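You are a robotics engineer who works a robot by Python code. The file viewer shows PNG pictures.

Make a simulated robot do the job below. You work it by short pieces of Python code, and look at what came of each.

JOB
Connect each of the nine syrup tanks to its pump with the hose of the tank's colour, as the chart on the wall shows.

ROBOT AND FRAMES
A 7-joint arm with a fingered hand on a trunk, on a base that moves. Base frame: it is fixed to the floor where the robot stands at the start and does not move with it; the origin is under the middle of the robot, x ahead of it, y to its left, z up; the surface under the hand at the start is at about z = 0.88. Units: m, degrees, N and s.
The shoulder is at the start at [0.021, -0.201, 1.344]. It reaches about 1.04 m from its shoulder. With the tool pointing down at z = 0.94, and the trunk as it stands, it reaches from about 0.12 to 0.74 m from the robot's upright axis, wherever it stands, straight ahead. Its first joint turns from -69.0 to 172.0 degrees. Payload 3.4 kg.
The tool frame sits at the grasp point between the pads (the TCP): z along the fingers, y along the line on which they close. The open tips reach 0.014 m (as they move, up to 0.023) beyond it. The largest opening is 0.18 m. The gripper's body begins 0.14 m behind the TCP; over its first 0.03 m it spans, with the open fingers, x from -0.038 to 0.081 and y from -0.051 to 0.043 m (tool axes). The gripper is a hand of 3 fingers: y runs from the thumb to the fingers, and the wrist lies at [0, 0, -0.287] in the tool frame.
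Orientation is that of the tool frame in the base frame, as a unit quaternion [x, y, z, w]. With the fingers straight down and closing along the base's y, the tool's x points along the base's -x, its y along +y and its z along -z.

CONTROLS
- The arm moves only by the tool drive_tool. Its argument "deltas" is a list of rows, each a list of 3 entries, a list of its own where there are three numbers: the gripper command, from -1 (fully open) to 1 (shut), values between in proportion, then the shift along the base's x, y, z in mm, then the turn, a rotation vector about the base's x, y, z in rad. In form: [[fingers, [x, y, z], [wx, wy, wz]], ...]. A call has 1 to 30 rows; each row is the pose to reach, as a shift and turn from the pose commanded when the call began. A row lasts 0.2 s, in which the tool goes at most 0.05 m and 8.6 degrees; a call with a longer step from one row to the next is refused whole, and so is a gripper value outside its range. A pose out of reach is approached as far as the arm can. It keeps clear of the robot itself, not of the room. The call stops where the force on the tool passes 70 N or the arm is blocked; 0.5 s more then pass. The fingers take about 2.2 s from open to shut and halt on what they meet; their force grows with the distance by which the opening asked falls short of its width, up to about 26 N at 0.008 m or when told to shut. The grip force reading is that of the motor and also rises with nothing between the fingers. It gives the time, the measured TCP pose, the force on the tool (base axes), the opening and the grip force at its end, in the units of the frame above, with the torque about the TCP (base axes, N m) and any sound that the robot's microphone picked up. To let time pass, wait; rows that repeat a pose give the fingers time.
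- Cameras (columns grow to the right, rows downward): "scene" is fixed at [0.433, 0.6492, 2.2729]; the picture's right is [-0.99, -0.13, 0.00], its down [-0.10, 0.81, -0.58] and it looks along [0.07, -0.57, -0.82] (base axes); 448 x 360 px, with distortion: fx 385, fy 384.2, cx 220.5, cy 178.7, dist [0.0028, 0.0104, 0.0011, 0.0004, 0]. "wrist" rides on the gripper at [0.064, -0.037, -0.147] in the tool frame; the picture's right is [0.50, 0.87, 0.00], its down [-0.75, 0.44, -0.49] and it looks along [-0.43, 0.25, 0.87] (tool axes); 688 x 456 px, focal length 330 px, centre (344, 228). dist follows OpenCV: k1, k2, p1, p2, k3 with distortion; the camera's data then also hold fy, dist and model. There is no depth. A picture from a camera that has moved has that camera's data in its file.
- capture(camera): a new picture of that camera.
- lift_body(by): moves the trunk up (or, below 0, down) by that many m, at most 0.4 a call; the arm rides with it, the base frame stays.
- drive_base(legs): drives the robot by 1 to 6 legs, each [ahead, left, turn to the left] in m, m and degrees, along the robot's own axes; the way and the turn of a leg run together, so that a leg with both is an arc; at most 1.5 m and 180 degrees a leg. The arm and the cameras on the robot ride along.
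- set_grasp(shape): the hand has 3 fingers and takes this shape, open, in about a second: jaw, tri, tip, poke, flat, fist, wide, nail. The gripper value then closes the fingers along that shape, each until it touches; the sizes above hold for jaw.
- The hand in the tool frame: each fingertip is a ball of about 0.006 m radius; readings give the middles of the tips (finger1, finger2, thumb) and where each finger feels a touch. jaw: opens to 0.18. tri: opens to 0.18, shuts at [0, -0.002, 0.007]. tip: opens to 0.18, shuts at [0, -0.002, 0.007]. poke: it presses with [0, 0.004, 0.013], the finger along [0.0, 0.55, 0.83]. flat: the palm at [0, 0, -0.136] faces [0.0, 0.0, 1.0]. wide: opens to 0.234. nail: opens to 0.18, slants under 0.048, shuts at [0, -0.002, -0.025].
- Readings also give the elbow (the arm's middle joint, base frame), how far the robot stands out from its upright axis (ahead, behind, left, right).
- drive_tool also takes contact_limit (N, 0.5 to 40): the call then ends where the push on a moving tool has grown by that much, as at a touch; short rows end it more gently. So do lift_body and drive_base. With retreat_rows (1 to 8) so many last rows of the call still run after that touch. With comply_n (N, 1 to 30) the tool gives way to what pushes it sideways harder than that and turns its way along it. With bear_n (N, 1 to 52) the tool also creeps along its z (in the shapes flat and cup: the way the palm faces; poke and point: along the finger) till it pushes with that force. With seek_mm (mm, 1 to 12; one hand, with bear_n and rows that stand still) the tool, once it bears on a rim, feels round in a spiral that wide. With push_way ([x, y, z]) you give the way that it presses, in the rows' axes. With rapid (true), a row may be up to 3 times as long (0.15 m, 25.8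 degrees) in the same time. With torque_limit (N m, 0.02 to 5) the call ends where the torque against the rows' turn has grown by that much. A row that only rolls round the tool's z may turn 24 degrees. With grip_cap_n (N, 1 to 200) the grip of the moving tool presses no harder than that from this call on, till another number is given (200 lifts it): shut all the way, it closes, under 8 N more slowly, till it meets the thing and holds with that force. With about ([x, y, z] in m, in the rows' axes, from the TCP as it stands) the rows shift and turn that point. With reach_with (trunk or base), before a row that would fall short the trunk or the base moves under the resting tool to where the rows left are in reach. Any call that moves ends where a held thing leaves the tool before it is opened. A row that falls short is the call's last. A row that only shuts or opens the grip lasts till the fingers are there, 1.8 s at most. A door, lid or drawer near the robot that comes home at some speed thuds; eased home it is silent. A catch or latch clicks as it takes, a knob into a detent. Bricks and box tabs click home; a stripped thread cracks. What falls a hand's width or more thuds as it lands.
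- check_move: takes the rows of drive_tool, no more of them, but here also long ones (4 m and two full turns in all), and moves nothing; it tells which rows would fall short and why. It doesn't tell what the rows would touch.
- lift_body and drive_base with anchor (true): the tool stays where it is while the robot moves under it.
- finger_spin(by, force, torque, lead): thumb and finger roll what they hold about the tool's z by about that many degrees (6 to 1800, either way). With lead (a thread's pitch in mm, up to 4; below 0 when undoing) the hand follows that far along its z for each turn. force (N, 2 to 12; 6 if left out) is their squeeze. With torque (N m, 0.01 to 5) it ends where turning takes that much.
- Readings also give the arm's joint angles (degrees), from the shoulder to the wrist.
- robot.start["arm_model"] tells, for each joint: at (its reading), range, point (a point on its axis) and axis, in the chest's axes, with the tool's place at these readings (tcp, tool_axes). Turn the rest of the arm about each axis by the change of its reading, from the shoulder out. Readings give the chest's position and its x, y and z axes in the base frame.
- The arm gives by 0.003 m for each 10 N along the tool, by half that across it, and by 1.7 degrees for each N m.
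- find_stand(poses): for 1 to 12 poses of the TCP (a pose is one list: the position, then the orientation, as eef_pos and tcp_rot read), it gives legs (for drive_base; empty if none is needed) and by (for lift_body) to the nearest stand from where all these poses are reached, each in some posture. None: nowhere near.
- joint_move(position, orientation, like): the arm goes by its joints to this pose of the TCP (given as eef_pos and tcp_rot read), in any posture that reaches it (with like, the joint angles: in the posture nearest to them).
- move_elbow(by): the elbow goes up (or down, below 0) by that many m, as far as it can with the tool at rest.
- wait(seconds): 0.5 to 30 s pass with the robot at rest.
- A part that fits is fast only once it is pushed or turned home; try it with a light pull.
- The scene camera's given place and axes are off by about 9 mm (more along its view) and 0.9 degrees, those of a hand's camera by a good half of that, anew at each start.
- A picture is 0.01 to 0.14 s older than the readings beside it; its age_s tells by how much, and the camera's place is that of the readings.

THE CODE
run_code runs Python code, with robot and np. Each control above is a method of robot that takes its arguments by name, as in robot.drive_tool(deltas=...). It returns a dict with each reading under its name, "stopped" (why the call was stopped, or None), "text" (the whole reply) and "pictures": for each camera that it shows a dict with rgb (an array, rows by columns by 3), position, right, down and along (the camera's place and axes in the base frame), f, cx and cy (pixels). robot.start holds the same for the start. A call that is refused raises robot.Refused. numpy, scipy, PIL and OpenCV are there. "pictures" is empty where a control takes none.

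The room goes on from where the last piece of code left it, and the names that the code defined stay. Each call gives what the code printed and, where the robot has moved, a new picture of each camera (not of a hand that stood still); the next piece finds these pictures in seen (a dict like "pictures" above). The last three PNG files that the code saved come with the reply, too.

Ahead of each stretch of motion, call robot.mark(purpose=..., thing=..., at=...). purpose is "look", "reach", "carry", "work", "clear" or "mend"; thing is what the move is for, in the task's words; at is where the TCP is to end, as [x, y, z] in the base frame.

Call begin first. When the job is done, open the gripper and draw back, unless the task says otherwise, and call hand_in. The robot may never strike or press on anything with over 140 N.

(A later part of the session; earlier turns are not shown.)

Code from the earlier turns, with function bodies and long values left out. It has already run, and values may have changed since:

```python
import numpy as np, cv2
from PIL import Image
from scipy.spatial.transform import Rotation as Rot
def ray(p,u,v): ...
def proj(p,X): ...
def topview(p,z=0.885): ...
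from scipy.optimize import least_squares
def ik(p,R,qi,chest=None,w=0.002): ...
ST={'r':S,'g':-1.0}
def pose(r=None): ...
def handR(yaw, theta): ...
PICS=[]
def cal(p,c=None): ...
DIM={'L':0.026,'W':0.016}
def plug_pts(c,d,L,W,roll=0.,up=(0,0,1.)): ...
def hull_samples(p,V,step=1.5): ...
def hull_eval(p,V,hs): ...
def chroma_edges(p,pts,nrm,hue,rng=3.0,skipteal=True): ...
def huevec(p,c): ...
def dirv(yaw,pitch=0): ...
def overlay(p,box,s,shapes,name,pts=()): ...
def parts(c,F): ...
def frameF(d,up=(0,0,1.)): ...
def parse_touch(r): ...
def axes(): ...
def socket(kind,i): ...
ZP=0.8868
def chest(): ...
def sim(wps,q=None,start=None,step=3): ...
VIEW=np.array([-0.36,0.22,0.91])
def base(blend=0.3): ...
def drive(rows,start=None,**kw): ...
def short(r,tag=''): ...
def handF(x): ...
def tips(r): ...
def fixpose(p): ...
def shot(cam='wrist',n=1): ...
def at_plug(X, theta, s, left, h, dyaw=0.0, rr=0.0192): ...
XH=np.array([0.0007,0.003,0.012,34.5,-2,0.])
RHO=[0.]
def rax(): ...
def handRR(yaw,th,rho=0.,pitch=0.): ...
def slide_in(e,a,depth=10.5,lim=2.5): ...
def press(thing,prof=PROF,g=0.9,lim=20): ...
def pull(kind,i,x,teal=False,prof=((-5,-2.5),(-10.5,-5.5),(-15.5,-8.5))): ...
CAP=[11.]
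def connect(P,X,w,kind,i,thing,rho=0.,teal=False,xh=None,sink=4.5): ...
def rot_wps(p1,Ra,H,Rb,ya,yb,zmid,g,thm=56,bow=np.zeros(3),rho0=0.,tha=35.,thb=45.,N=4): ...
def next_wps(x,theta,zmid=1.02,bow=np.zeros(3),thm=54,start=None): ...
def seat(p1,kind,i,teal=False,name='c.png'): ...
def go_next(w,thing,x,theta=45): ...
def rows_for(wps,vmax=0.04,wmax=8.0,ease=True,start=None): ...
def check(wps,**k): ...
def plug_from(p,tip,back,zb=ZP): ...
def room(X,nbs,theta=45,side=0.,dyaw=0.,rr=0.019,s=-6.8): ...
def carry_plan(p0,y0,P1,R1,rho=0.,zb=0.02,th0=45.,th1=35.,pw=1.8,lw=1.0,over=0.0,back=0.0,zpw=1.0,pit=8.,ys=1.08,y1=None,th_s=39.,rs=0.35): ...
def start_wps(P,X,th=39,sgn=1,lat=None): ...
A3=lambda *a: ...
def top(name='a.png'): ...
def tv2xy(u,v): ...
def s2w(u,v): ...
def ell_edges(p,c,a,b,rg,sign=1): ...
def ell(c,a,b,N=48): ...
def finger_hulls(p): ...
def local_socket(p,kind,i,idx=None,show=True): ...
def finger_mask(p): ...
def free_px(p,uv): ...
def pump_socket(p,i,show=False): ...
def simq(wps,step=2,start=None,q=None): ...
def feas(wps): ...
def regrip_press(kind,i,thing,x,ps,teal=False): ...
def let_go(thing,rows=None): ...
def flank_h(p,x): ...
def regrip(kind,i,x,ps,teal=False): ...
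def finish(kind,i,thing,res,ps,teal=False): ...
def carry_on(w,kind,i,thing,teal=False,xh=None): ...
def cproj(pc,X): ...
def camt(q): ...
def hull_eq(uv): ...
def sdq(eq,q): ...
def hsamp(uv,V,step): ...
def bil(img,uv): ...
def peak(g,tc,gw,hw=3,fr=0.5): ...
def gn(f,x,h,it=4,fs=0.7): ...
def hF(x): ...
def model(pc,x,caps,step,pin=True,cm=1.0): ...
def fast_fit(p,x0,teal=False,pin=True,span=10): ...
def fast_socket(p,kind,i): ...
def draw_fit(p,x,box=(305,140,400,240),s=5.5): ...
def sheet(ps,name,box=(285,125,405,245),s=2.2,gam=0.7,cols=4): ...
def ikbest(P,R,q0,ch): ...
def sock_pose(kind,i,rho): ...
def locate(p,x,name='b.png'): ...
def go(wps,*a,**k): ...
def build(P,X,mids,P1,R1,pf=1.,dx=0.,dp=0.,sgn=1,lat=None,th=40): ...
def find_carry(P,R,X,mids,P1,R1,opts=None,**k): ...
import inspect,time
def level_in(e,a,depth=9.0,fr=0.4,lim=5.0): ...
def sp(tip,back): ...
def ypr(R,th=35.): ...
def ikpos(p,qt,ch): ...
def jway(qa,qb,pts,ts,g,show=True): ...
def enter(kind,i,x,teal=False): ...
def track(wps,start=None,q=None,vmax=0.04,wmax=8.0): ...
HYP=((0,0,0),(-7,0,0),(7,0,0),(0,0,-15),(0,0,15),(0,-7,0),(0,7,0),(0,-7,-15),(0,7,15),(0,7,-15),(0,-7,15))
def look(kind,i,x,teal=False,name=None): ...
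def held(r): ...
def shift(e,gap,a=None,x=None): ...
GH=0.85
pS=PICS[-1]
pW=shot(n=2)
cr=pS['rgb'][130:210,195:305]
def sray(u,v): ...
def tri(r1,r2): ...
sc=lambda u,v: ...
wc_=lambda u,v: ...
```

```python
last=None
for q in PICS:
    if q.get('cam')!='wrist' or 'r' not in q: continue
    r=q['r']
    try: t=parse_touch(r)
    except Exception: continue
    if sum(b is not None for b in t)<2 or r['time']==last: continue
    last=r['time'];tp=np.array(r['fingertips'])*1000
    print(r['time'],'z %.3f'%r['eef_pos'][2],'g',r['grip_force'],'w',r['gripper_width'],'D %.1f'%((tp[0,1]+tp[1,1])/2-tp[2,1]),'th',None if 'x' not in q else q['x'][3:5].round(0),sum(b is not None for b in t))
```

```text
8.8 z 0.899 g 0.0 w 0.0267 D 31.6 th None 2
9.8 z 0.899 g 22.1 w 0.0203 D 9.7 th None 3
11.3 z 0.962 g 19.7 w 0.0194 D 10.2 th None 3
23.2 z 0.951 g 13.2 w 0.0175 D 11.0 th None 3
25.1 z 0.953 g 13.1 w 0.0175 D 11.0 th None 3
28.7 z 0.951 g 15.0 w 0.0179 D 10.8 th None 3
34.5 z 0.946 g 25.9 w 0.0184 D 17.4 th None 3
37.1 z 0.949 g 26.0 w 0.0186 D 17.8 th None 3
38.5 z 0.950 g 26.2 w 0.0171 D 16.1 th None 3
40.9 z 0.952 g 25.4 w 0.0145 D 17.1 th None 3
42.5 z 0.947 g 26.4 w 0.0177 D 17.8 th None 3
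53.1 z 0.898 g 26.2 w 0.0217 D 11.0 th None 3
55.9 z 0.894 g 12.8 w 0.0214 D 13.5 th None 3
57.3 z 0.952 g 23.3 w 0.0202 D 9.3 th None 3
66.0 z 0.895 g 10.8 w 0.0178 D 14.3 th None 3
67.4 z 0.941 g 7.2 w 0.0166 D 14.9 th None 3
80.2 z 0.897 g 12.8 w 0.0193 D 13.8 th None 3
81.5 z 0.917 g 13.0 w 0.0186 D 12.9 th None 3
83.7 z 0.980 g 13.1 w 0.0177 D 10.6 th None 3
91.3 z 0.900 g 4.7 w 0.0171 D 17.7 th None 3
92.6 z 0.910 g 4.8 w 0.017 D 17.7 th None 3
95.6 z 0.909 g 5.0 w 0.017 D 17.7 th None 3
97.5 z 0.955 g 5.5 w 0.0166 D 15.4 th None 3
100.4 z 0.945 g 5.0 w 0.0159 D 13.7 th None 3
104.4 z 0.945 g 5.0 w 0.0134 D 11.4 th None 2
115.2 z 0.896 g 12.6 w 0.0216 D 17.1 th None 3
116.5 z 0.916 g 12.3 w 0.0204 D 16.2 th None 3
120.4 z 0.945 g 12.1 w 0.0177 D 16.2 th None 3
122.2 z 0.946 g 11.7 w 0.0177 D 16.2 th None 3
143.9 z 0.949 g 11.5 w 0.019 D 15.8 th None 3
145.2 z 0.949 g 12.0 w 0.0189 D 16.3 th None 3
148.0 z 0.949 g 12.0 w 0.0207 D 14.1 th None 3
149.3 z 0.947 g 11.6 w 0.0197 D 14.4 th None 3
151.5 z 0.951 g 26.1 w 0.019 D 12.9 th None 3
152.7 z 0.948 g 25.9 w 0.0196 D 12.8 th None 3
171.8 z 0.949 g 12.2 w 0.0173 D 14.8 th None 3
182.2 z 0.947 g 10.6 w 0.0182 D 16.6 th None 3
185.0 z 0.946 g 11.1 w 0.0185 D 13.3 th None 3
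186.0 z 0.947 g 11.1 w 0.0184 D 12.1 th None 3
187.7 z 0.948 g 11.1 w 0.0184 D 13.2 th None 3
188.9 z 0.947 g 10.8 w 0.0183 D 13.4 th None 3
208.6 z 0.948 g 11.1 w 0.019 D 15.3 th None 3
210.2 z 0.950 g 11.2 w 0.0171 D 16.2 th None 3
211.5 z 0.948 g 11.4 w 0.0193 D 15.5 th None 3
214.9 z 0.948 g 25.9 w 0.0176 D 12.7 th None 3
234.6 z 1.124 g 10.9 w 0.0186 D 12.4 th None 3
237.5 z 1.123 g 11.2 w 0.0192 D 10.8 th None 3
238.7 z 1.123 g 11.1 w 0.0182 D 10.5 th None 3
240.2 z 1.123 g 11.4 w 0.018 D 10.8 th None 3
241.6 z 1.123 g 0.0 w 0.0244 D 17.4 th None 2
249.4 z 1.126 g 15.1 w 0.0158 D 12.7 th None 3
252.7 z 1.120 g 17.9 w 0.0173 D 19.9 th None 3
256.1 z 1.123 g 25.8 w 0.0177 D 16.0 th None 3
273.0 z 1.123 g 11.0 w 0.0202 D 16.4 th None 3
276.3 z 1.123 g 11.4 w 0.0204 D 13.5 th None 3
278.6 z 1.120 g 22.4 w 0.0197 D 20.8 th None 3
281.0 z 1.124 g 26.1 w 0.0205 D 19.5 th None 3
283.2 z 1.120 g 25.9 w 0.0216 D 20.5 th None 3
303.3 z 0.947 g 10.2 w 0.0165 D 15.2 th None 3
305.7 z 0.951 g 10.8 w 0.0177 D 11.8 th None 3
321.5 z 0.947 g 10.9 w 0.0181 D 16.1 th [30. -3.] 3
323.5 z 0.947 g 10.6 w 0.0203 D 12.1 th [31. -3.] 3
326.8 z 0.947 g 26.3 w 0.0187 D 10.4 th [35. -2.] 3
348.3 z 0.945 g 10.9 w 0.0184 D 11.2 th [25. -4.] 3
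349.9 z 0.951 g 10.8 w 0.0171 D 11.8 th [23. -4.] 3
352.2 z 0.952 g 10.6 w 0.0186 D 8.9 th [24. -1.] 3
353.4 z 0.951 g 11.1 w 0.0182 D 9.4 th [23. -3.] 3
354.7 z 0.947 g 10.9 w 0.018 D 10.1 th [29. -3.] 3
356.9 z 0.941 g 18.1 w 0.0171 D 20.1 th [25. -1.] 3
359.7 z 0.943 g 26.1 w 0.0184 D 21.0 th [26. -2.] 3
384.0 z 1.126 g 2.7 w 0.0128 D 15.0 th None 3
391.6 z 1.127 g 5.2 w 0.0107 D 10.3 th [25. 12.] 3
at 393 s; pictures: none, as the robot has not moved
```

```python
cP=np.array([0.5812,-0.2385,0.924])-dirv(43)*0.027
def air_pose(c,yaw,pitch,th,rho,s,h,left=0.,rr=0.0185):
    F=frameF(dirv(yaw,pitch))@Rot.from_euler('x',-rho,degrees=True).as_matrix();R=F@handR(0,th)
    return c+F@np.array([s,left,h])/1000-R@np.array([0,rr/2,0.007]),R
Pg,Rg=air_pose(cP,43,0,48,15,-7,0);H=Pg-Rg@VIEW*0.042+[0,0,0.004];print(H,VIEW)
p0,Rc=pose();q0=np.array(ST['r']['joint angles']);qb,e_=ik(H,Rg,q0,chest());print(qb.round(0),e_)
for qi in ([60,80,-90,120,20,-20,-120],[60,80,-90,120,-60,10,-60],[60,80,-90,120,60,-20,-150]): print(ik(H,Rg,np.array(qi,float),chest())[0].round(0))
w=[(p0-axes()[0]*0.025+[0,0.004,-0.004],Rc,0.8),(A3(0.555,-0.28,1.07),handRR(8,39,-30),0.72),(A3(0.545,-0.272,1.015),handRR(27,44,-3),0.7),(H,Rg,0.7)]
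Q,e_,dq=track(w);print(Q.round(0),e_,feas(w));sim(w)
```

```text
[ 0.5461 -0.2749  0.9763] [-0.36  0.22  0.91]
[  66.   81.  -84.  113. -109.   31.  -10.] 2.6660279188494635e-05
[  64.   83.  -95.  130.   33.  -33. -154.]
[  65.   81.  -83.  113. -109.   31.  -10.]
[  60.   83.  -90.  130.   34.  -33. -155.]
[[  60.   89.  -86.  124.  -17.  -15.  -26.]
 [  59.   91.  -87.  125.  -23.  -15.  -20.]
 [  57.   92.  -86.  127.  -16.  -14.  -33.]
 [  54.   92.  -83.  129.   -1.  -14.  -53.]
 [  52.   92.  -80.  131.   16.  -16.  -76.]
 [  53.   91.  -79.  133.   31.  -19.  -96.]
 [  53.   90.  -79.  133.   36.  -22. -108.]
 [  54.   89.  -79.  133.   40.  -25. -118.]
 [  54.   87.  -79.  133.   42.  -29. -127.]
 [  55.   86.  -80.  133.   43.  -32. -135.]
 [  55.   85.  -80.  133.   41.  -33. -142.]
 [  54.   84.  -82.  132.   39.  -34. -148.]
 [  54.   83.  -83.  131.   36.  -34. -153.]
 [  54.   83.  -83.  130.   34.  -34. -156.]] 1.8446715537133213e-05 (True, 'every row is in reach')
13 rows; ik err 0.000; wrist-rack 0.270; elbow-wall 0.116; wrist-wall 0.343; elbow-rack 0.517; joint margin 11 end q [  58.   83.  -88.  130.   34.  -33. -156.]
at 393 s; pictures: scene, wrist
```

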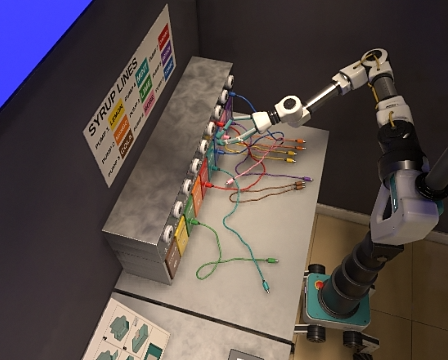

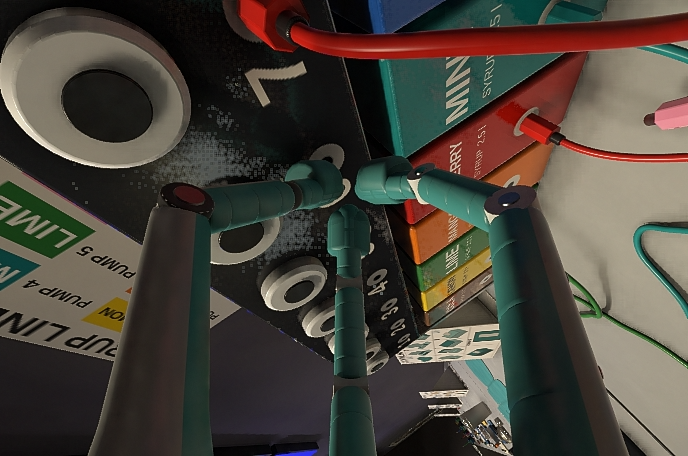

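```python
w=[(p0-axes()[0]*0.025+[0,0.006,-0.002],Rc,0.8),(A3(0.558,-0.272,1.075),handRR(8,39,-28),0.72),(A3(0.548,-0.268,1.018),handRR(27,44,-2),0.7),(H,Rg,0.7)]
robot.mark(purpose='mend',thing='rose hose plug',at=Pg.tolist());r=go(w);print(r['joint angles']);p=shot(n=2)
Image.fromarray(draw_fit(p,None,box=(270,100,490,330),s=4.5)).save('a.png')
```

```text
go t 396.8 pos [0.5474, -0.2762, 0.9776] F [-0.1, -0.2, -1.0] w 0.0279 grip 0.1 [] 
[50.8, 82.6, -80.3, 131.2, 34.1, -34.6, -156.6]
at 397 s; pictures: scene, wrist, a.png
```

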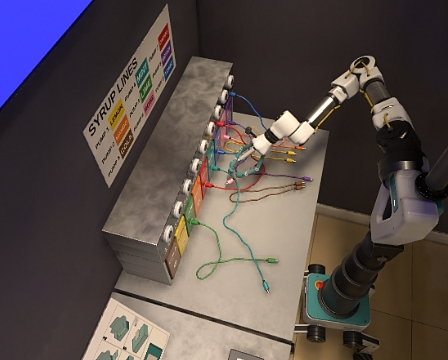

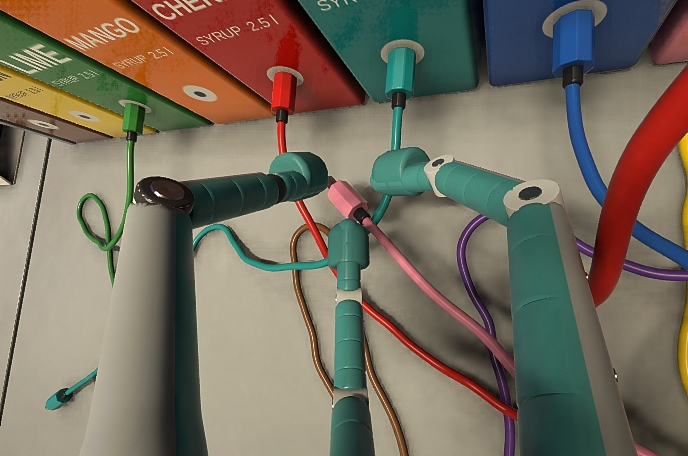

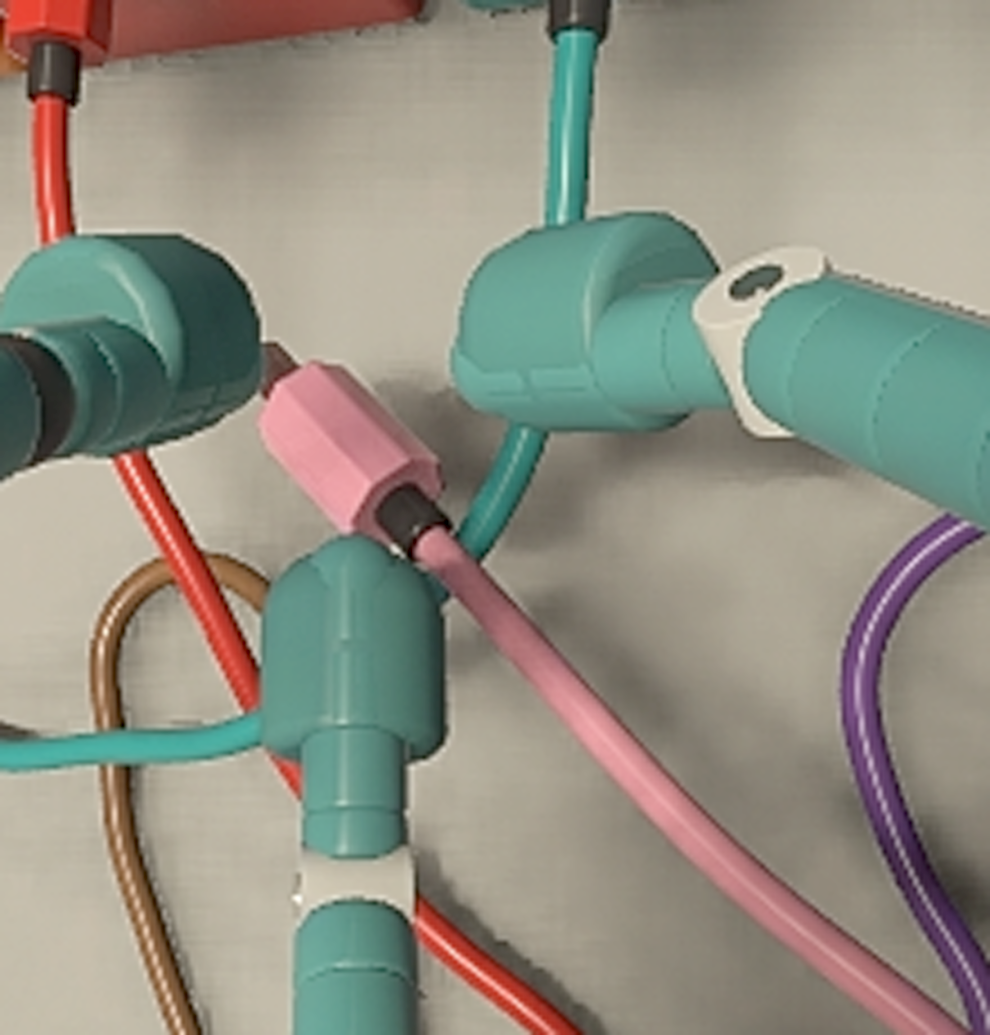

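```python
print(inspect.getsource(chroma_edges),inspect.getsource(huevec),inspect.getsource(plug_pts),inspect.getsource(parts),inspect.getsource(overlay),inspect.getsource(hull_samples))
tipP,err=tri(wc_(640,480),ray(cal(p),270+272/4.5-0.39,100+362/4.5-0.39));print(tipP,err)
```

```text
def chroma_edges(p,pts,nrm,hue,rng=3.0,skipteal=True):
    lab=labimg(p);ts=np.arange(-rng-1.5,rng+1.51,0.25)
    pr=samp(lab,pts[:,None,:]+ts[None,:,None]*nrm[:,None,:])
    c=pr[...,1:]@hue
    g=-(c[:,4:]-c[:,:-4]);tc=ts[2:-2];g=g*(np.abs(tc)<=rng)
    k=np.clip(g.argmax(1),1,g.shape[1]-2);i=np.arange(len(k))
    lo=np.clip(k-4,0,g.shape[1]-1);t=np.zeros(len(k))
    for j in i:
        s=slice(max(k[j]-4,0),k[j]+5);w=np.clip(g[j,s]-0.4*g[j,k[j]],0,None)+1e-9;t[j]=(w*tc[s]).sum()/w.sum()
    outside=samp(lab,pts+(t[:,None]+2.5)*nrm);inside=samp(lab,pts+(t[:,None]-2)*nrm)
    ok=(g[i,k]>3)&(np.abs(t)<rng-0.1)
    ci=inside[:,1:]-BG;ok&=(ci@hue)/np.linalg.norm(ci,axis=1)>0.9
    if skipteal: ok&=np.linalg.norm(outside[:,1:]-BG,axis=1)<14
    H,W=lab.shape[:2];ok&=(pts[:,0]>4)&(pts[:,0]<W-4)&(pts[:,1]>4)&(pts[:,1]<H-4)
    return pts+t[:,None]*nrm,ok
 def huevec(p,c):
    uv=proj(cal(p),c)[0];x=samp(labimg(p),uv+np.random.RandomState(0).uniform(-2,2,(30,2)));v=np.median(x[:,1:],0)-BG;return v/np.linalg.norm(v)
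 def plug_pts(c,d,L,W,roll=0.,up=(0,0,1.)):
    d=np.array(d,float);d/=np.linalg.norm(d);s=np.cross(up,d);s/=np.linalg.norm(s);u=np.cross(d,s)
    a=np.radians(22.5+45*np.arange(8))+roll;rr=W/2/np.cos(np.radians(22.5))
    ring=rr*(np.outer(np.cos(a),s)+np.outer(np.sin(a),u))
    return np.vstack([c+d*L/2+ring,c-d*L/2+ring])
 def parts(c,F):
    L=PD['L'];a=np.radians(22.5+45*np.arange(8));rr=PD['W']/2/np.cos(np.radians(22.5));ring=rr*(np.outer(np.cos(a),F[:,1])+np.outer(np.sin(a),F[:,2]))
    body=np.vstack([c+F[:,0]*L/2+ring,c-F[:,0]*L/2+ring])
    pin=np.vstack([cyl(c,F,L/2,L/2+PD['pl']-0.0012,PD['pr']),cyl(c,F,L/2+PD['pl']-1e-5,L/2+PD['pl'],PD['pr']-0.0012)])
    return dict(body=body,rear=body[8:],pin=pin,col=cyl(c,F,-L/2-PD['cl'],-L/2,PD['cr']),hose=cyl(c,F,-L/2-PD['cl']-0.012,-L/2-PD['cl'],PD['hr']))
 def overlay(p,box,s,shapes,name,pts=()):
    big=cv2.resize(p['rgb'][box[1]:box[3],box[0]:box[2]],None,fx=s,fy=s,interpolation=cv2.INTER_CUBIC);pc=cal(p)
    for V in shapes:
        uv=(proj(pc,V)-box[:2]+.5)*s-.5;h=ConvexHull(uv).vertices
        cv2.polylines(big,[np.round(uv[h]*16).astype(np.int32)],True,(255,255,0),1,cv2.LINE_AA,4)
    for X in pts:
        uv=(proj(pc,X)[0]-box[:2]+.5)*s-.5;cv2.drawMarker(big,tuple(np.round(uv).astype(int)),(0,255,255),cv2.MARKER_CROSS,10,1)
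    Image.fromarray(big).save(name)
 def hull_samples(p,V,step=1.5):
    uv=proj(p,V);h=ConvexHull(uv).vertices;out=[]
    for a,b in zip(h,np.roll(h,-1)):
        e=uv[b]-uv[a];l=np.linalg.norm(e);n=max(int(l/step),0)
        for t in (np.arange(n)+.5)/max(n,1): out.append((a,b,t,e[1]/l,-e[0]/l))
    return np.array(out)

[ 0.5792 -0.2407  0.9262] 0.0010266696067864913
at 397 s; pictures: none, as the robot has not moved
```

```python
def fit_air(pics,x,rngs=(4,3,2,2)):
    x=np.array(x,float);f=lambda x:plug_pts(x[:3],dirv(x[3],x[4]),DIM['L'],DIM['W'],np.radians(x[5]));x0=x.copy()
    hue=huevec(pics[0],x[:3])
    for rg in rngs:
        D_=[]
        for q in pics:
            pc=cal(q);hs=hull_samples(pc,f(x),1.0);e,ok=chroma_edges(q,hull_eval(pc,f(x),hs),hs[:,3:],hue,rg);D_.append((pc,hs,e,ok))
        res=lambda x:np.concatenate([((hull_eval(pc,f(x),hs)-e)*hs[:,3:]).sum(1)[ok] for pc,hs,e,ok in D_]+[(x-x0)/np.array([.005,.005,.005,10,10,20])*0.5])
        r=least_squares(res,x,loss='soft_l1',f_scale=0.4,x_scale=[.001,.001,.001,3,3,5]);x=r.x
    return x,np.sqrt(np.mean(r.fun**2)),[int(d[3].sum()) for d in D_]
best=None
for pt in (-8,0,8):
    xa,rm,cnt=fit_air([p,pW],np.r_[tipP-dirv(43,pt)*0.025,43,pt,0]);print(xa.round(4),round(rm,2),cnt)
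    if best is None or rm<best[1]: best=(xa,rm)
xa=best[0];Fa=frameF(dirv(xa[3],xa[4]))@Rot.from_euler('x',xa[5],degrees=True).as_matrix()
overlay(p,(300,150,410,260),6,list(parts(xa[:3],Fa).values()),'a.png');overlay(pW,(600,70,688,160),6,list(parts(xa[:3],Fa).values()),'b.png')
F0=frameF(dirv(xa[3],xa[4]))
for uv in ((455,565),(490,505),(525,430),(570,215)):
    o,d=ray(cal(p),270+uv[0]/4.5-0.39,100+uv[1]/4.5-0.39);print([((o+d*(z-o[2])/d[2]-xa[:3])@F0*1000).round(0) for z in (0.918,0.925,0.932)])
```

```text
[  0.563   -0.2514   0.9225  41.8991  -9.2894 -13.9819] 0.39 [98, 75]
[  0.563   -0.2513   0.9225  41.8421  -9.3908 -13.5963] 0.39 [98, 76]
[  0.563   -0.2513   0.9225  41.741   -9.0871 -13.4793] 0.4 [98, 76]
[array([-23.,   1.,  -8.]), array([-27.,   0.,  -2.]), array([-30.,  -1.,   5.])]
[array([-21.,  -9.,  -8.]), array([-25., -10.,  -1.]), array([-28., -11.,   5.])]
[array([-17., -21.,  -7.]), array([-21., -21.,  -1.]), array([-25., -21.,   6.])]
[array([  1., -49.,  -4.]), array([ -4., -48.,   2.]), array([ -8., -48.,   8.])]
at 397 s; pictures: a.png, b.png
```

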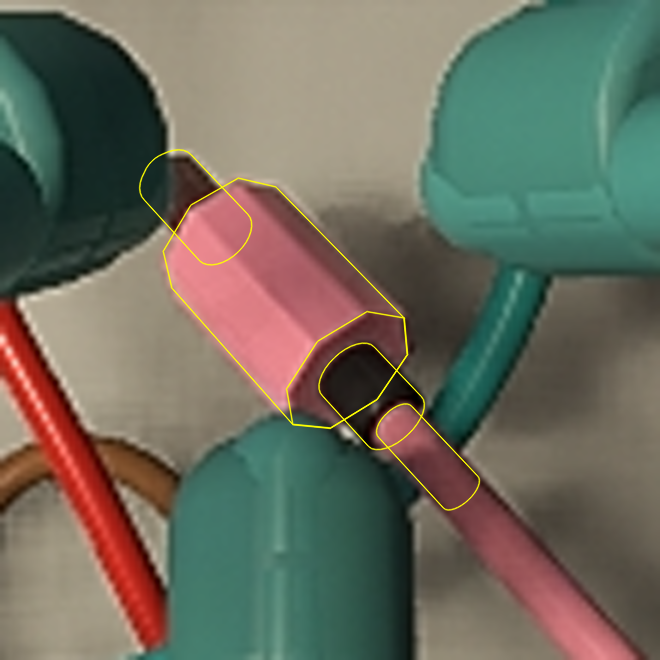

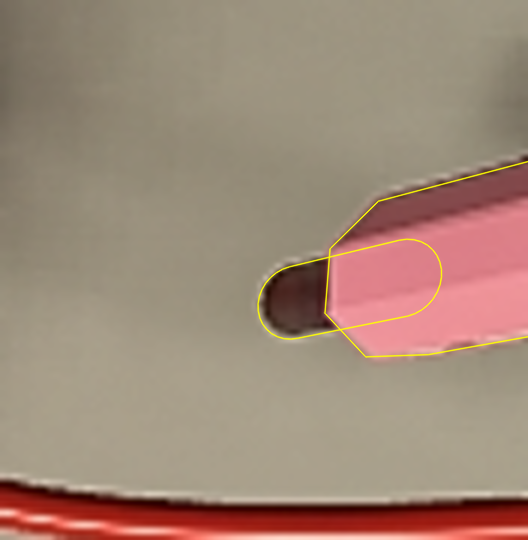

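```python
def held(r):
    t=[b is not None for b in parse_touch(r)]
    return (t[0] and t[1]) or (r['grip_force']>6 and sum(t)>=2 and 'left the tool' not in (r['stopped'] or ''))
_fh=flank_h
def flank_h(p,x):
    h,s_=_fh(p,x)
    if h is None and held(p['r']): return 9.,0.
    return h,s_
def close_air(up,sink=1.5):
    g=ST['g'];Z=[0,0,0];dn=-up*sink
    r=drive([[0.76,(dn*0.6).tolist(),Z],[GH,dn.tolist(),Z],[GH,dn.tolist(),Z]],grip_cap_n=CAP[0]);short(r,'close');tips(r);return r
Pg,Rg=air_pose(xa[:3],xa[3],xa[4],45,14,-7.8,-2.8,rr=0.0175);up=(Rg@handR(0,45).T)[:,2]
P1,R1=sock_pose('pump',6,-52);n_=axes()[0]
wc=[(Pg+[0.002,0,0.018],handRR(40,48,10),GH),(Pg+[0.003,-0.003,0.055],handRR(32,41,-4),GH),(A3(0.565,-0.265,1.03),handRR(20,36,-22),GH),(A3(0.572,-0.28,1.085),handRR(5,35,-41),GH),(P1-n_*0.016+[0,0,-0.004],R1,GH),(P1,R1,GH)]
wd=[(Pg+up*0.024,Rg,0.69),(Pg+up*0.008,Rg,0.69),(Pg,Rg,0.69)]
Q,e_,dq=track(wd+wc);okf,t=feas(wd+wc);print(Q[:,4:].round(0).tolist(),e_,t)
if okf and e_<0.002:
    robot.mark(purpose='reach',thing='rose hose plug',at=Pg.tolist());r=go(wd,vmax=0.011,hold=1,tag='down')
    p=shot();c_t=p['R'].T@(xa[:3]-p['pos']);x=fast_fit2(p,np.r_[c_t,45,0,0],hyp=HYP);print('expected',(c_t*1000).round(1),'seen',(x[:3]*1000).round(1),x[3:].round(1),p['fit']);Image.fromarray(draw_fit(p,x,s=6)).save('b.png')
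    if np.linalg.norm(x[:3]-c_t)<0.0035:
        RHO[0]=-52;r=close_air(up);t=np.array(r['fingertips'])*1000
        if held(r) and (t[0,1]+t[1,1])/2-t[2,1]>15.0: ok,x,ps=carry_on(wc,'pump',6,'rose hose plug')
        else: print('poor hold')
```

```text
[[34.0, -35.0, -157.0], [37.0, -40.0, -158.0], [39.0, -44.0, -159.0], [36.0, -37.0, -154.0], [38.0, -32.0, -150.0], [42.0, -28.0, -146.0], [43.0, -24.0, -141.0], [42.0, -21.0, -133.0], [38.0, -17.0, -123.0], [32.0, -14.0, -109.0], [20.0, -11.0, -91.0], [5.0, -9.0, -69.0], [-11.0, -8.0, -45.0], [-23.0, -10.0, -27.0], [-23.0, -14.0, -20.0], [-15.0, -15.0, -28.0]] 3.6715600122092804e-05 every row is in reach
down t 398.5 pos [0.558, -0.2538, 0.9314] F [-0.4, 0.1, 0.7] w 0.0288 grip 0.1 [] 
expected [-0.1  0.9 10. ] seen [ 1.5  5.9 14. ] [41.6  0.7 -1.9] (290, 0.35)
at 399 s; pictures: scene, wrist, b.png
```

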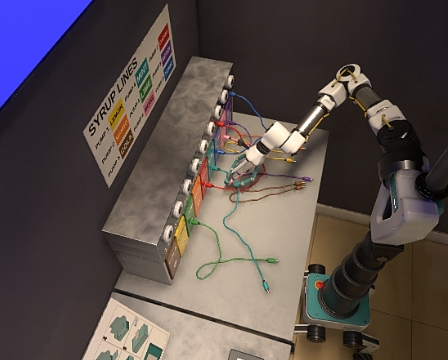

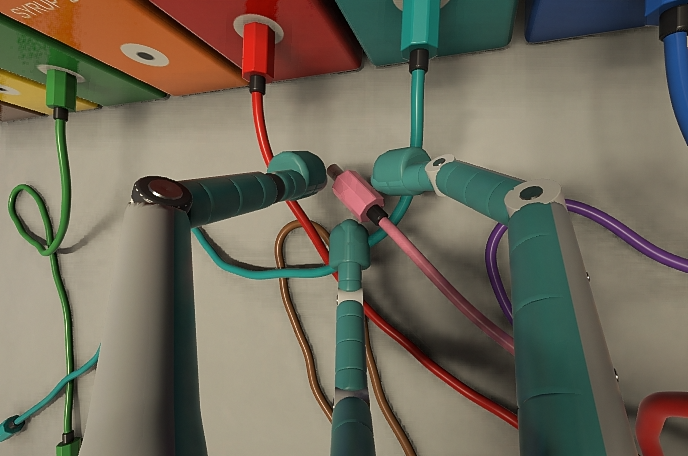

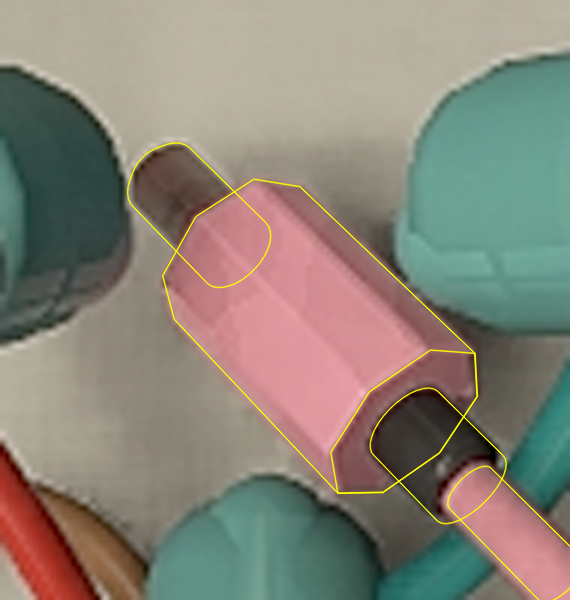

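```python
def relpose(p,x):
    F=handF(np.r_[x[:4],0,0]);m=(p['tips'][0]+p['tips'][1])/2;return ((m-x[:3])@F*1000).round(1)
print('tips rel plug',relpose(p,x),x[3:]);cw=p['pos']+p['R']@x[:3];Fw=p['R']@handF(x);print(cw.round(4),np.degrees(np.arcsin(Fw[2,0])))
Pg2,Rg2=air_pose(xa[:3],xa[3]+3,xa[4]-2,47,10,-3.2,-3.5,left=-1,rr=0.0185)
r=go([(Pg2,Rg2,0.69)],vmax=0.004,wmax=3,hold=1,tag='ease')
p=shot(n=2);x=fast_fit2(p,np.r_[0.001,0.005,0.010,45,-2,0],hyp=HYP);cw=p['pos']+p['R']@x[:3];print((x[:3]*1000).round(1),x[3:].round(1),p['fit'],'tips rel plug',relpose(p,x),cw.round(4));Image.fromarray(draw_fit(p,x,box=(300,135,430,275),s=6)).save('b.png')
```

```text
tips rel plug [-7.9  0.6  2.4] [41.6048  0.7141 -1.8809]
[ 0.5639 -0.2548  0.9169] -12.69066801789059
ease t 399.9 pos [0.5612, -0.252, 0.9312] F [-1.3, 0.7, 0.1] w 0.0286 grip 0.1 [] 
[ 0.4  8.3 13.1] [45.9 -1.  -4. ] (282, 0.33) tips rel plug [-6.2  0.5  3.7] [ 0.5623 -0.2526  0.9143]
at 400 s; pictures: scene, wrist, b.png
```

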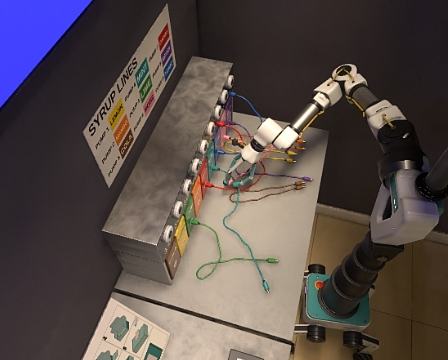

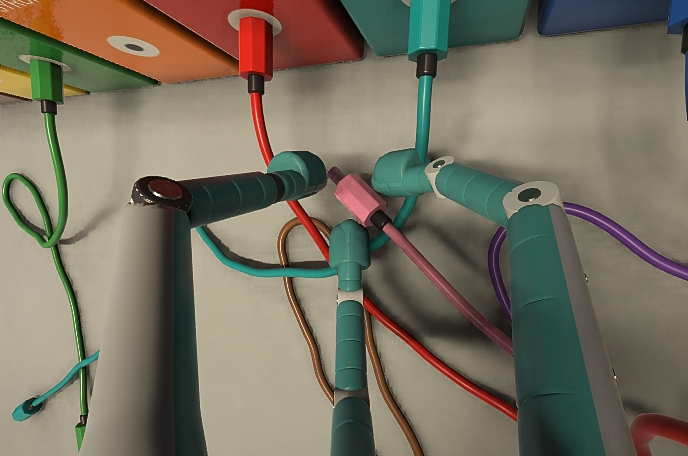

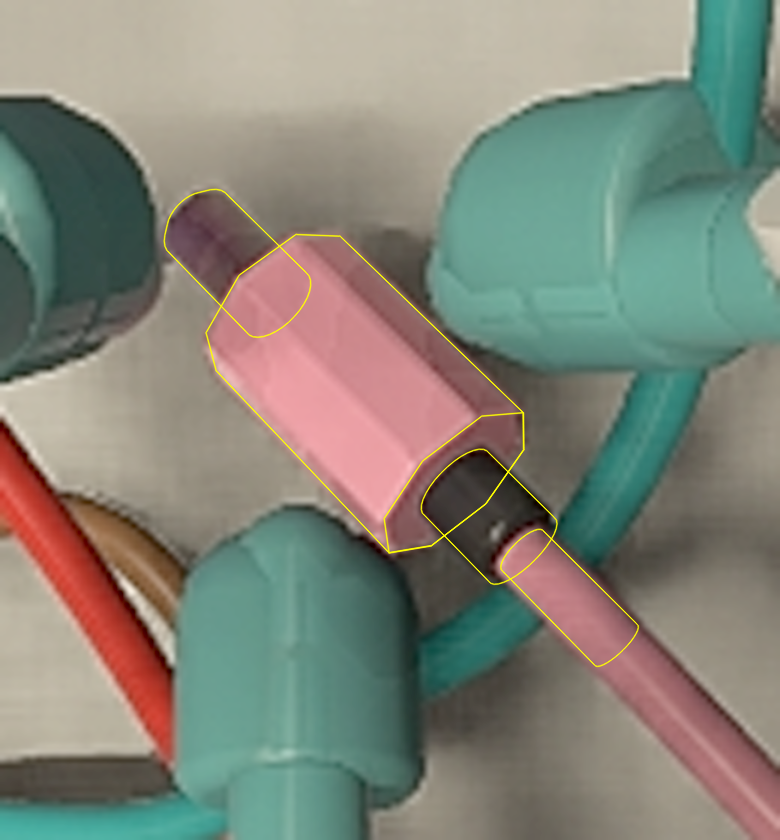

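```python
Pg2,Rg2=air_pose(xa[:3],xa[3]+2,xa[4]-2,45,24,-6.5,-4.0,left=0,rr=0.0185)
print(feas([(Pg2,Rg2,0.69)]),ik(Pg2,Rg2,np.array(ST['r']['joint angles']),chest())[0].round(0))
r=go([(Pg2,Rg2,0.69)],vmax=0.004,wmax=5,hold=1,tag='roll');print(r['joint angles'])
p=shot(n=2);x=fast_fit2(p,np.r_[0.001,0.003,0.011,44,-2,10],hyp=HYP);cw=p['pos']+p['R']@x[:3];print((x[:3]*1000).round(1),x[3:].round(1),p['fit'],'tips rel plug',relpose(p,x),cw.round(4));Image.fromarray(draw_fit(p,x,box=(300,135,430,275),s=6)).save('b.png')
```

```text
(True, 'every row is in reach') [  51.   72.  -84.  128.   25.  -47. -158.]
roll t 401.4 pos [0.5585, -0.2503, 0.9305] F [-0.3, -0.9, 0.2] w 0.029 grip 0.1 [] 
[51.6, 72.4, -84.9, 128.4, 24.3, -48.0, -157.5]
[-0.5  7.3 12.4] [42.2 -0.8  7.9] (292, 0.34) tips rel plug [-6.  -0.4  1.9] [ 0.5618 -0.2545  0.9163]
at 401 s; pictures: scene, wrist, b.png
```

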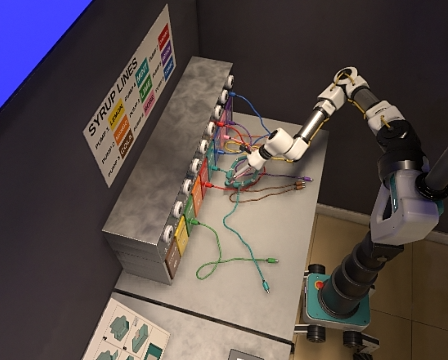

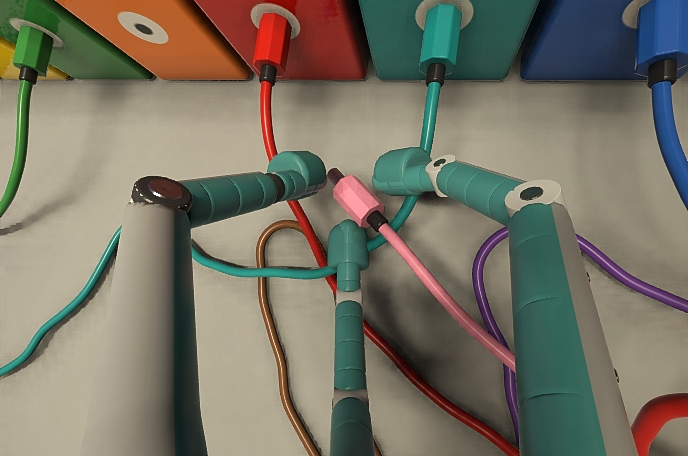

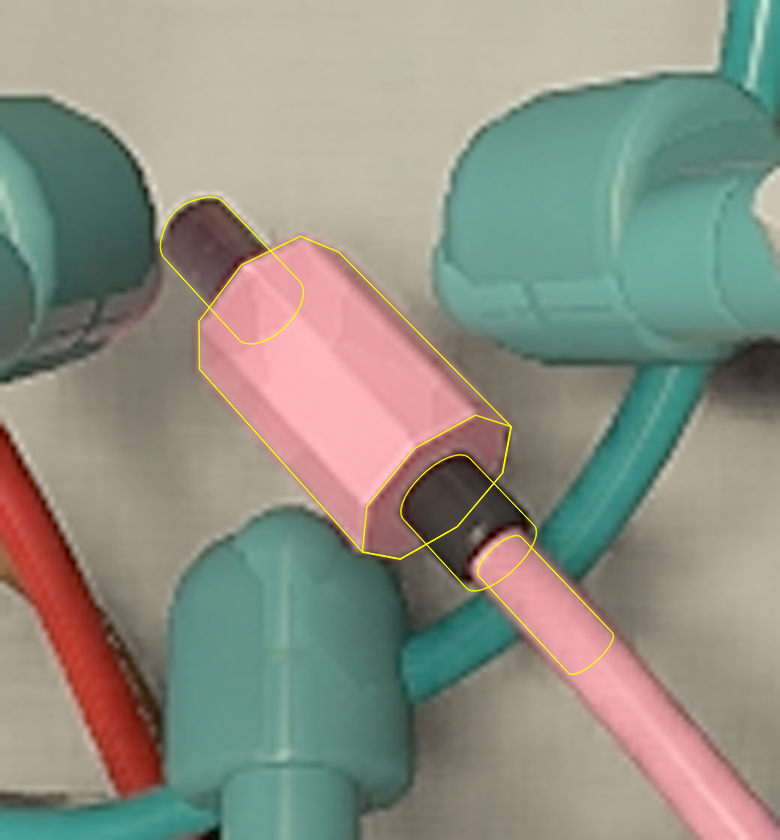

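```python
pp,Rc=base();Fh=Rc@handR(0,42).T;lat_=Fh[:,1];up=Fh[:,2];mid=Rc@np.array([0,0.009,0.007])*1000;rv=lat_*np.radians(6)
dsp=np.cross(rv,-mid)-Fh[:,0]*1.2-up*0.8
Pg=pp+dsp/1000;Rg=Rot.from_rotvec(rv).as_matrix()@Rc;print(ypr(Rg))
wc=[(Pg+[0.001,0,0.018],handRR(41,54,18),GH),(Pg+[0.003,-0.004,0.055],handRR(33,44,0),GH),(A3(0.565,-0.265,1.03),handRR(20,37,-21),GH),(A3(0.572,-0.28,1.085),handRR(5,35,-41),GH),(P1-n_*0.016+[0,0,-0.004],R1,GH),(P1,R1,GH)]
Q,e_,dq=track([(Pg,Rg,0.7)]+wc);okf,t=feas([(Pg,Rg,0.7)]+wc);print(dq.round(0),e_,t)
if okf and e_<0.002:
    r=drive([[0.69,(dsp*0.6).tolist(),(rv*0.6).tolist()],[0.72,dsp.tolist(),rv.tolist()],[0.76,dsp.tolist(),rv.tolist()],[GH,dsp.tolist(),rv.tolist()],[GH,dsp.tolist(),rv.tolist()]],start=(pp,Rc),grip_cap_n=CAP[0]);short(r,'close');tips(r)
    RHO[0]=-52;t=np.array(r['fingertips'])*1000
    if held(r) and (t[0,1]+t[1,1])/2-t[2,1]>15.0: ok,x,ps=carry_on(wc,'pump',6,'rose hose plug')
    else: print('poor hold');p,sk,x,e,a=look('pump',6,XH,False,'b.png')
```

```text
[ 36.8012  26.2941 -25.8267]
[ 3.  3.  3.  2. 19.  6. 27.] 4.701925518894876e-05 every row is in reach
close t 403.2 pos [0.5573, -0.252, 0.9302] F [-0.3, 1.1, 0.5] w 0.0165 grip 10.7 ['mean force: [-0.12, 0.14, -0.1]', 'touch: [[0.0074, 0.0039, 0.0073], [-0.0074, 0.0056, 0.0076], [-0.0018, -0.004, 0.0084]]'] 
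   tips [[12.3, 4.6, 5.8], [-11.3, 4.7, 6.8], [-0.2, -6.4, 3.4]] D 11.1
poor hold
Traceback (most recent call last):
  File "code178", line 10, in <module>
    else: print('poor hold');p,sk,x,e,a=look('pump',6,XH,False,'b.png')
                                        ~~~~^^^^^^^^^^^^^^^^^^^^^^^^^^^
  File "code164", line 3, in look
    p=shot();sk=fast_socket(p,kind,i)
                ~~~~~~~~~~~^^^^^^^^^^
  File "code132", line 62, in fast_socket
    js=[j for j in range(max(1,i-2),min(9,i+1)+1) if (socket(kind,j)-pc[0])@pc[1][:,2]>0.04];Pw=np.stack([ell(socket(kind,j),rad,rad) for j in js]);wt=np.repeat([1 if j==i else 0.45 for j in js],48);own=np.repeat([j==i for j in js],48)
                                                                                                ~~~~~~~~^^^^^^^^^^^^^^^^^^^^^^^^^^^^^^^^^^^^^^^^^^^
ValueError: need at least one array to stack
at 404 s; pictures: scene, wrist
```

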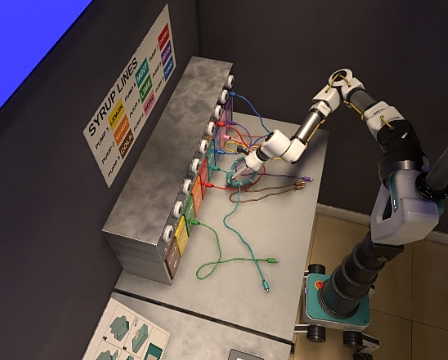

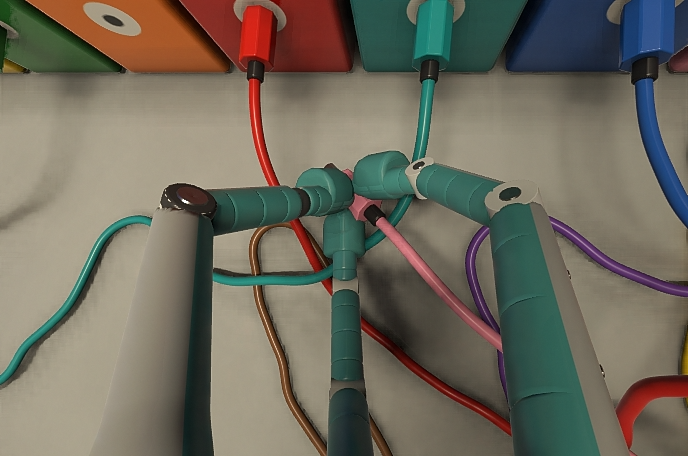

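```python
def lastpic():
    r=ST['r'];p=dict(seen['wrist']);p['pos'],p['R']=pose(r);p['tips']=np.array(r['fingertips']);p['cam']='wrist';p['r']={k:v for k,v in r.items() if k!='pictures'};fixpose(p);return p
p=lastpic();p_=PICS[-1];ims=[]
for q in (p_,p):
    x=fast_fit2(q,np.r_[0,0.006,0.013,38,0,0],hyp=HYP);print((x[:3]*1000).round(1),x[3:].round(1),q['fit'],flank_h(q,x));ims.append(draw_fit(q,q['xraw'],s=6))
Image.fromarray(np.hstack(ims)).save('a.png')
```

```text
[ 0.7  3.7 13.4] [42.1 -2.6 -1. ] (172, 0.39) (np.float64(3.7705600793512346), np.float64(-5.157458879726489))
[ 0.9  4.4 14.2] [43.9 -0.2  8. ] (151, 0.47) (np.float64(4.455608739909926), np.float64(-5.0883480659584315))
at 404 s; pictures: a.png
```

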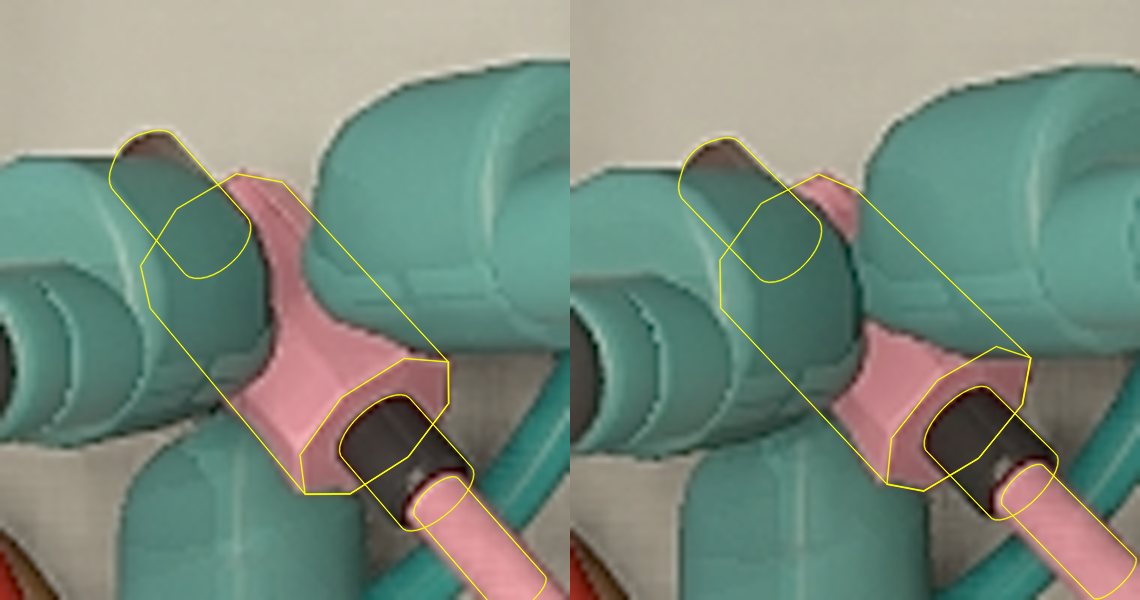

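```python
p=shot();x=fast_fit2(p,np.r_[0,0.006,0.016,42,0,0],hyp=HYP);print((x[:3]*1000).round(1),x[3:].round(1),p['fit'],(p['pos']+p['R']@x[:3]).round(4));Image.fromarray(draw_fit(p,None,box=(290,130,430,280),s=6)).save('a.png')
```

```text
[ 0.9  4.4 14.2] [43.8 -0.2 14.2] (156, 0.48) [ 0.5637 -0.2546  0.9169]
at 404 s; pictures: a.png
```

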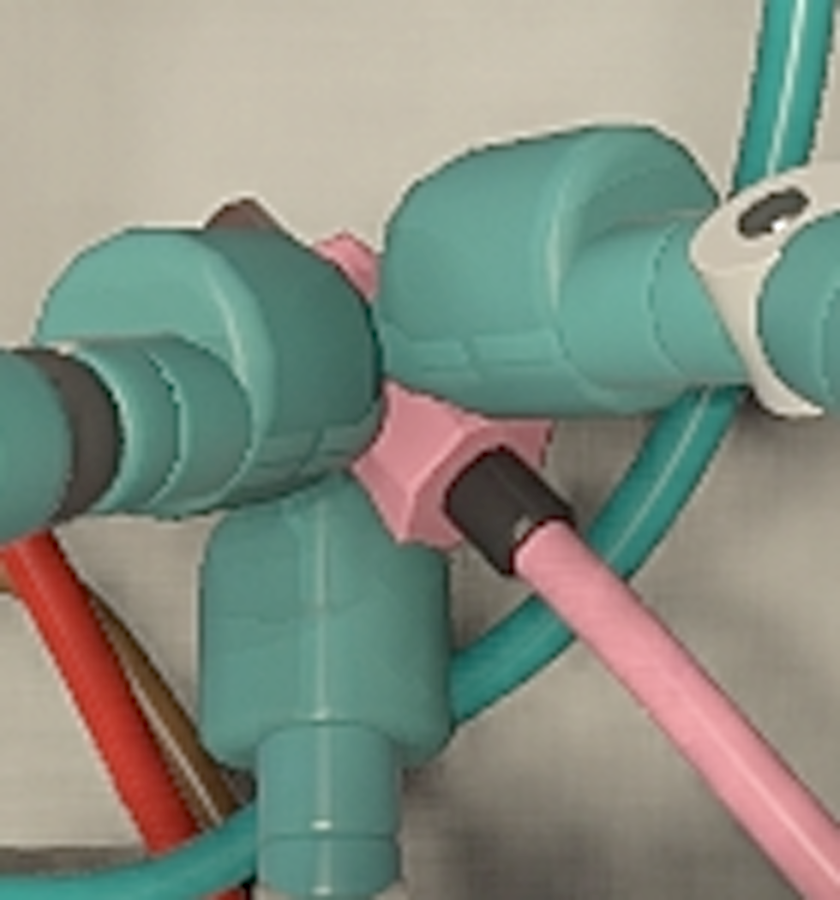

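```python
xin=x[:3].copy();c0=p['pos']+p['R']@xin;d42=dirv(42);cE=np.r_[(c0+d42*0.034)[:2],ZP+0.001]
def hold_at(c,R,g=GH): return (c-R@xin,R,g)
wn=[hold_at(c0+d42*0.008+[0,0,0.008],handRR(41,54,20)),hold_at(c0+d42*0.028+[0,0,0.005],handRR(42,50,14)),hold_at(cE+[0,0,0.016],handRR(42,47,6)),hold_at(cE,handRR(42,45,0))]
robot.mark(purpose='mend',thing='rose hose plug',at=wn[-1][0].tolist());r=go(wn,vmax=0.02,wmax=7,tag='down');tips(r)
p=shot();x=fast_fit2(p,np.r_[xin,44,0,0],hyp=HYP);cw=p['pos']+p['R']@x[:3];print((x[:3]*1000).round(1),x[3:].round(1),p['fit'],cw.round(4),r['joint angles']);Image.fromarray(draw_fit(p,x,box=(290,130,430,280),s=6)).save('a.png')
```

```text
down t 404.8 pos [0.5635, -0.2466, 0.9375] F [-0.4, -0.4, 0.2] w 0.0144 grip 0.1 [] STOP: stopped in row 4: the held thing left the tool; the commanded pose is now the measured one
   tips [[11.6, 8.4, 7.1], [-10.9, 7.2, 8.0], [0.9, -12.8, 6.8]] D 20.6
[-0.2  8.9 22. ] [37.   3.7  5.3] (152, 0.44) [ 0.5723 -0.2506  0.9128] [51.3, 71.4, -83.2, 128.6, 25.5, -49.9, -151.0]
at 405 s; pictures: scene, wrist, a.png
```

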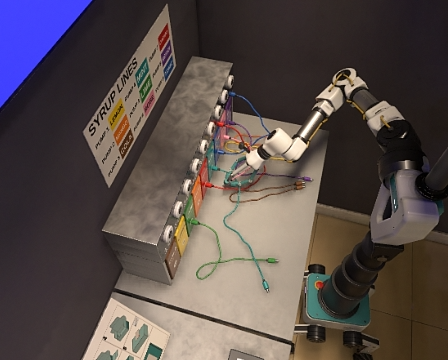

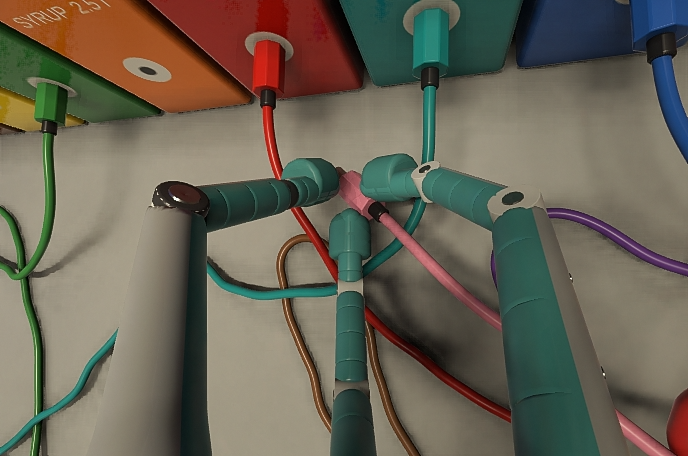

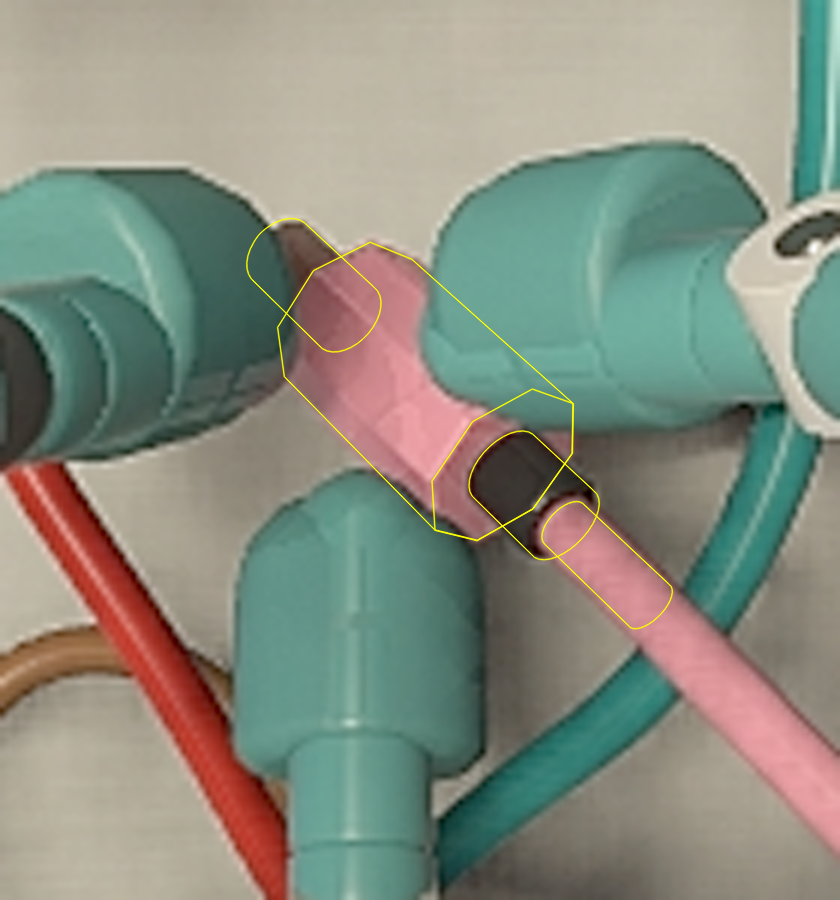

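```python
xr=p['xraw'];cw=p['pos']+p['R']@xr[:3];print(cw.round(4));Fw=p['R']@handF(xr);yw=np.degrees(np.arctan2(Fw[1,0],Fw[0,0]));print(yw,np.degrees(np.arcsin(Fw[2,0])))
Xe=np.r_[cw[:2]+[0.001,0.001],43.]
wn=[(pose()[0]+[0.002,0.001,0.0],pose()[1],0.7),(*air_pose(np.r_[Xe[:2],0.916],43,0,52,14,-5,0),0.68),(*air_pose(np.r_[Xe[:2],0.902],43,0,48,7,-5,0),0.68),(*at_plug(Xe,46,-5,0,13.5),0.68)]
robot.mark(purpose='mend',thing='rose hose plug',at=wn[-1][0].tolist());r=go(wn,vmax=0.008,wmax=5,hold=1,tag='down');tips(r)
p=shot(n=2);x=fast_fit2(p,np.r_[0,0.006,0.015,43,0,0],hyp=HYP,span=14);cw=p['pos']+p['R']@x[:3];print((x[:3]*1000).round(1),x[3:].round(1),p['fit'],cw.round(4),relpose(p,x),r['joint angles']);Image.fromarray(draw_fit(p,x,box=(290,130,450,290),s=5.5)).save('a.png')
```

```text
[ 0.5723 -0.2506  0.9128]
39.552841540242774 -18.56274236610638
down t 407.4 pos [0.5734, -0.2535, 0.9069] F [1.0, -0.2, 8.0] w 0.0272 grip 0.0 [] 
   tips [[15.5, 8.8, 7.6], [-18.4, 10.8, 7.9], [-0.1, -19.1, 6.7]] D 28.9
[-1.  14.9  8.6] [37.2  7.4  7.2] (106, 0.63) [ 0.5685 -0.2565  0.8903] [2.4 0.5 4.5] [54.3, 74.3, -85.8, 117.8, 55.6, -24.4, -168.0]
at 408 s; pictures: scene, wrist, a.png
```

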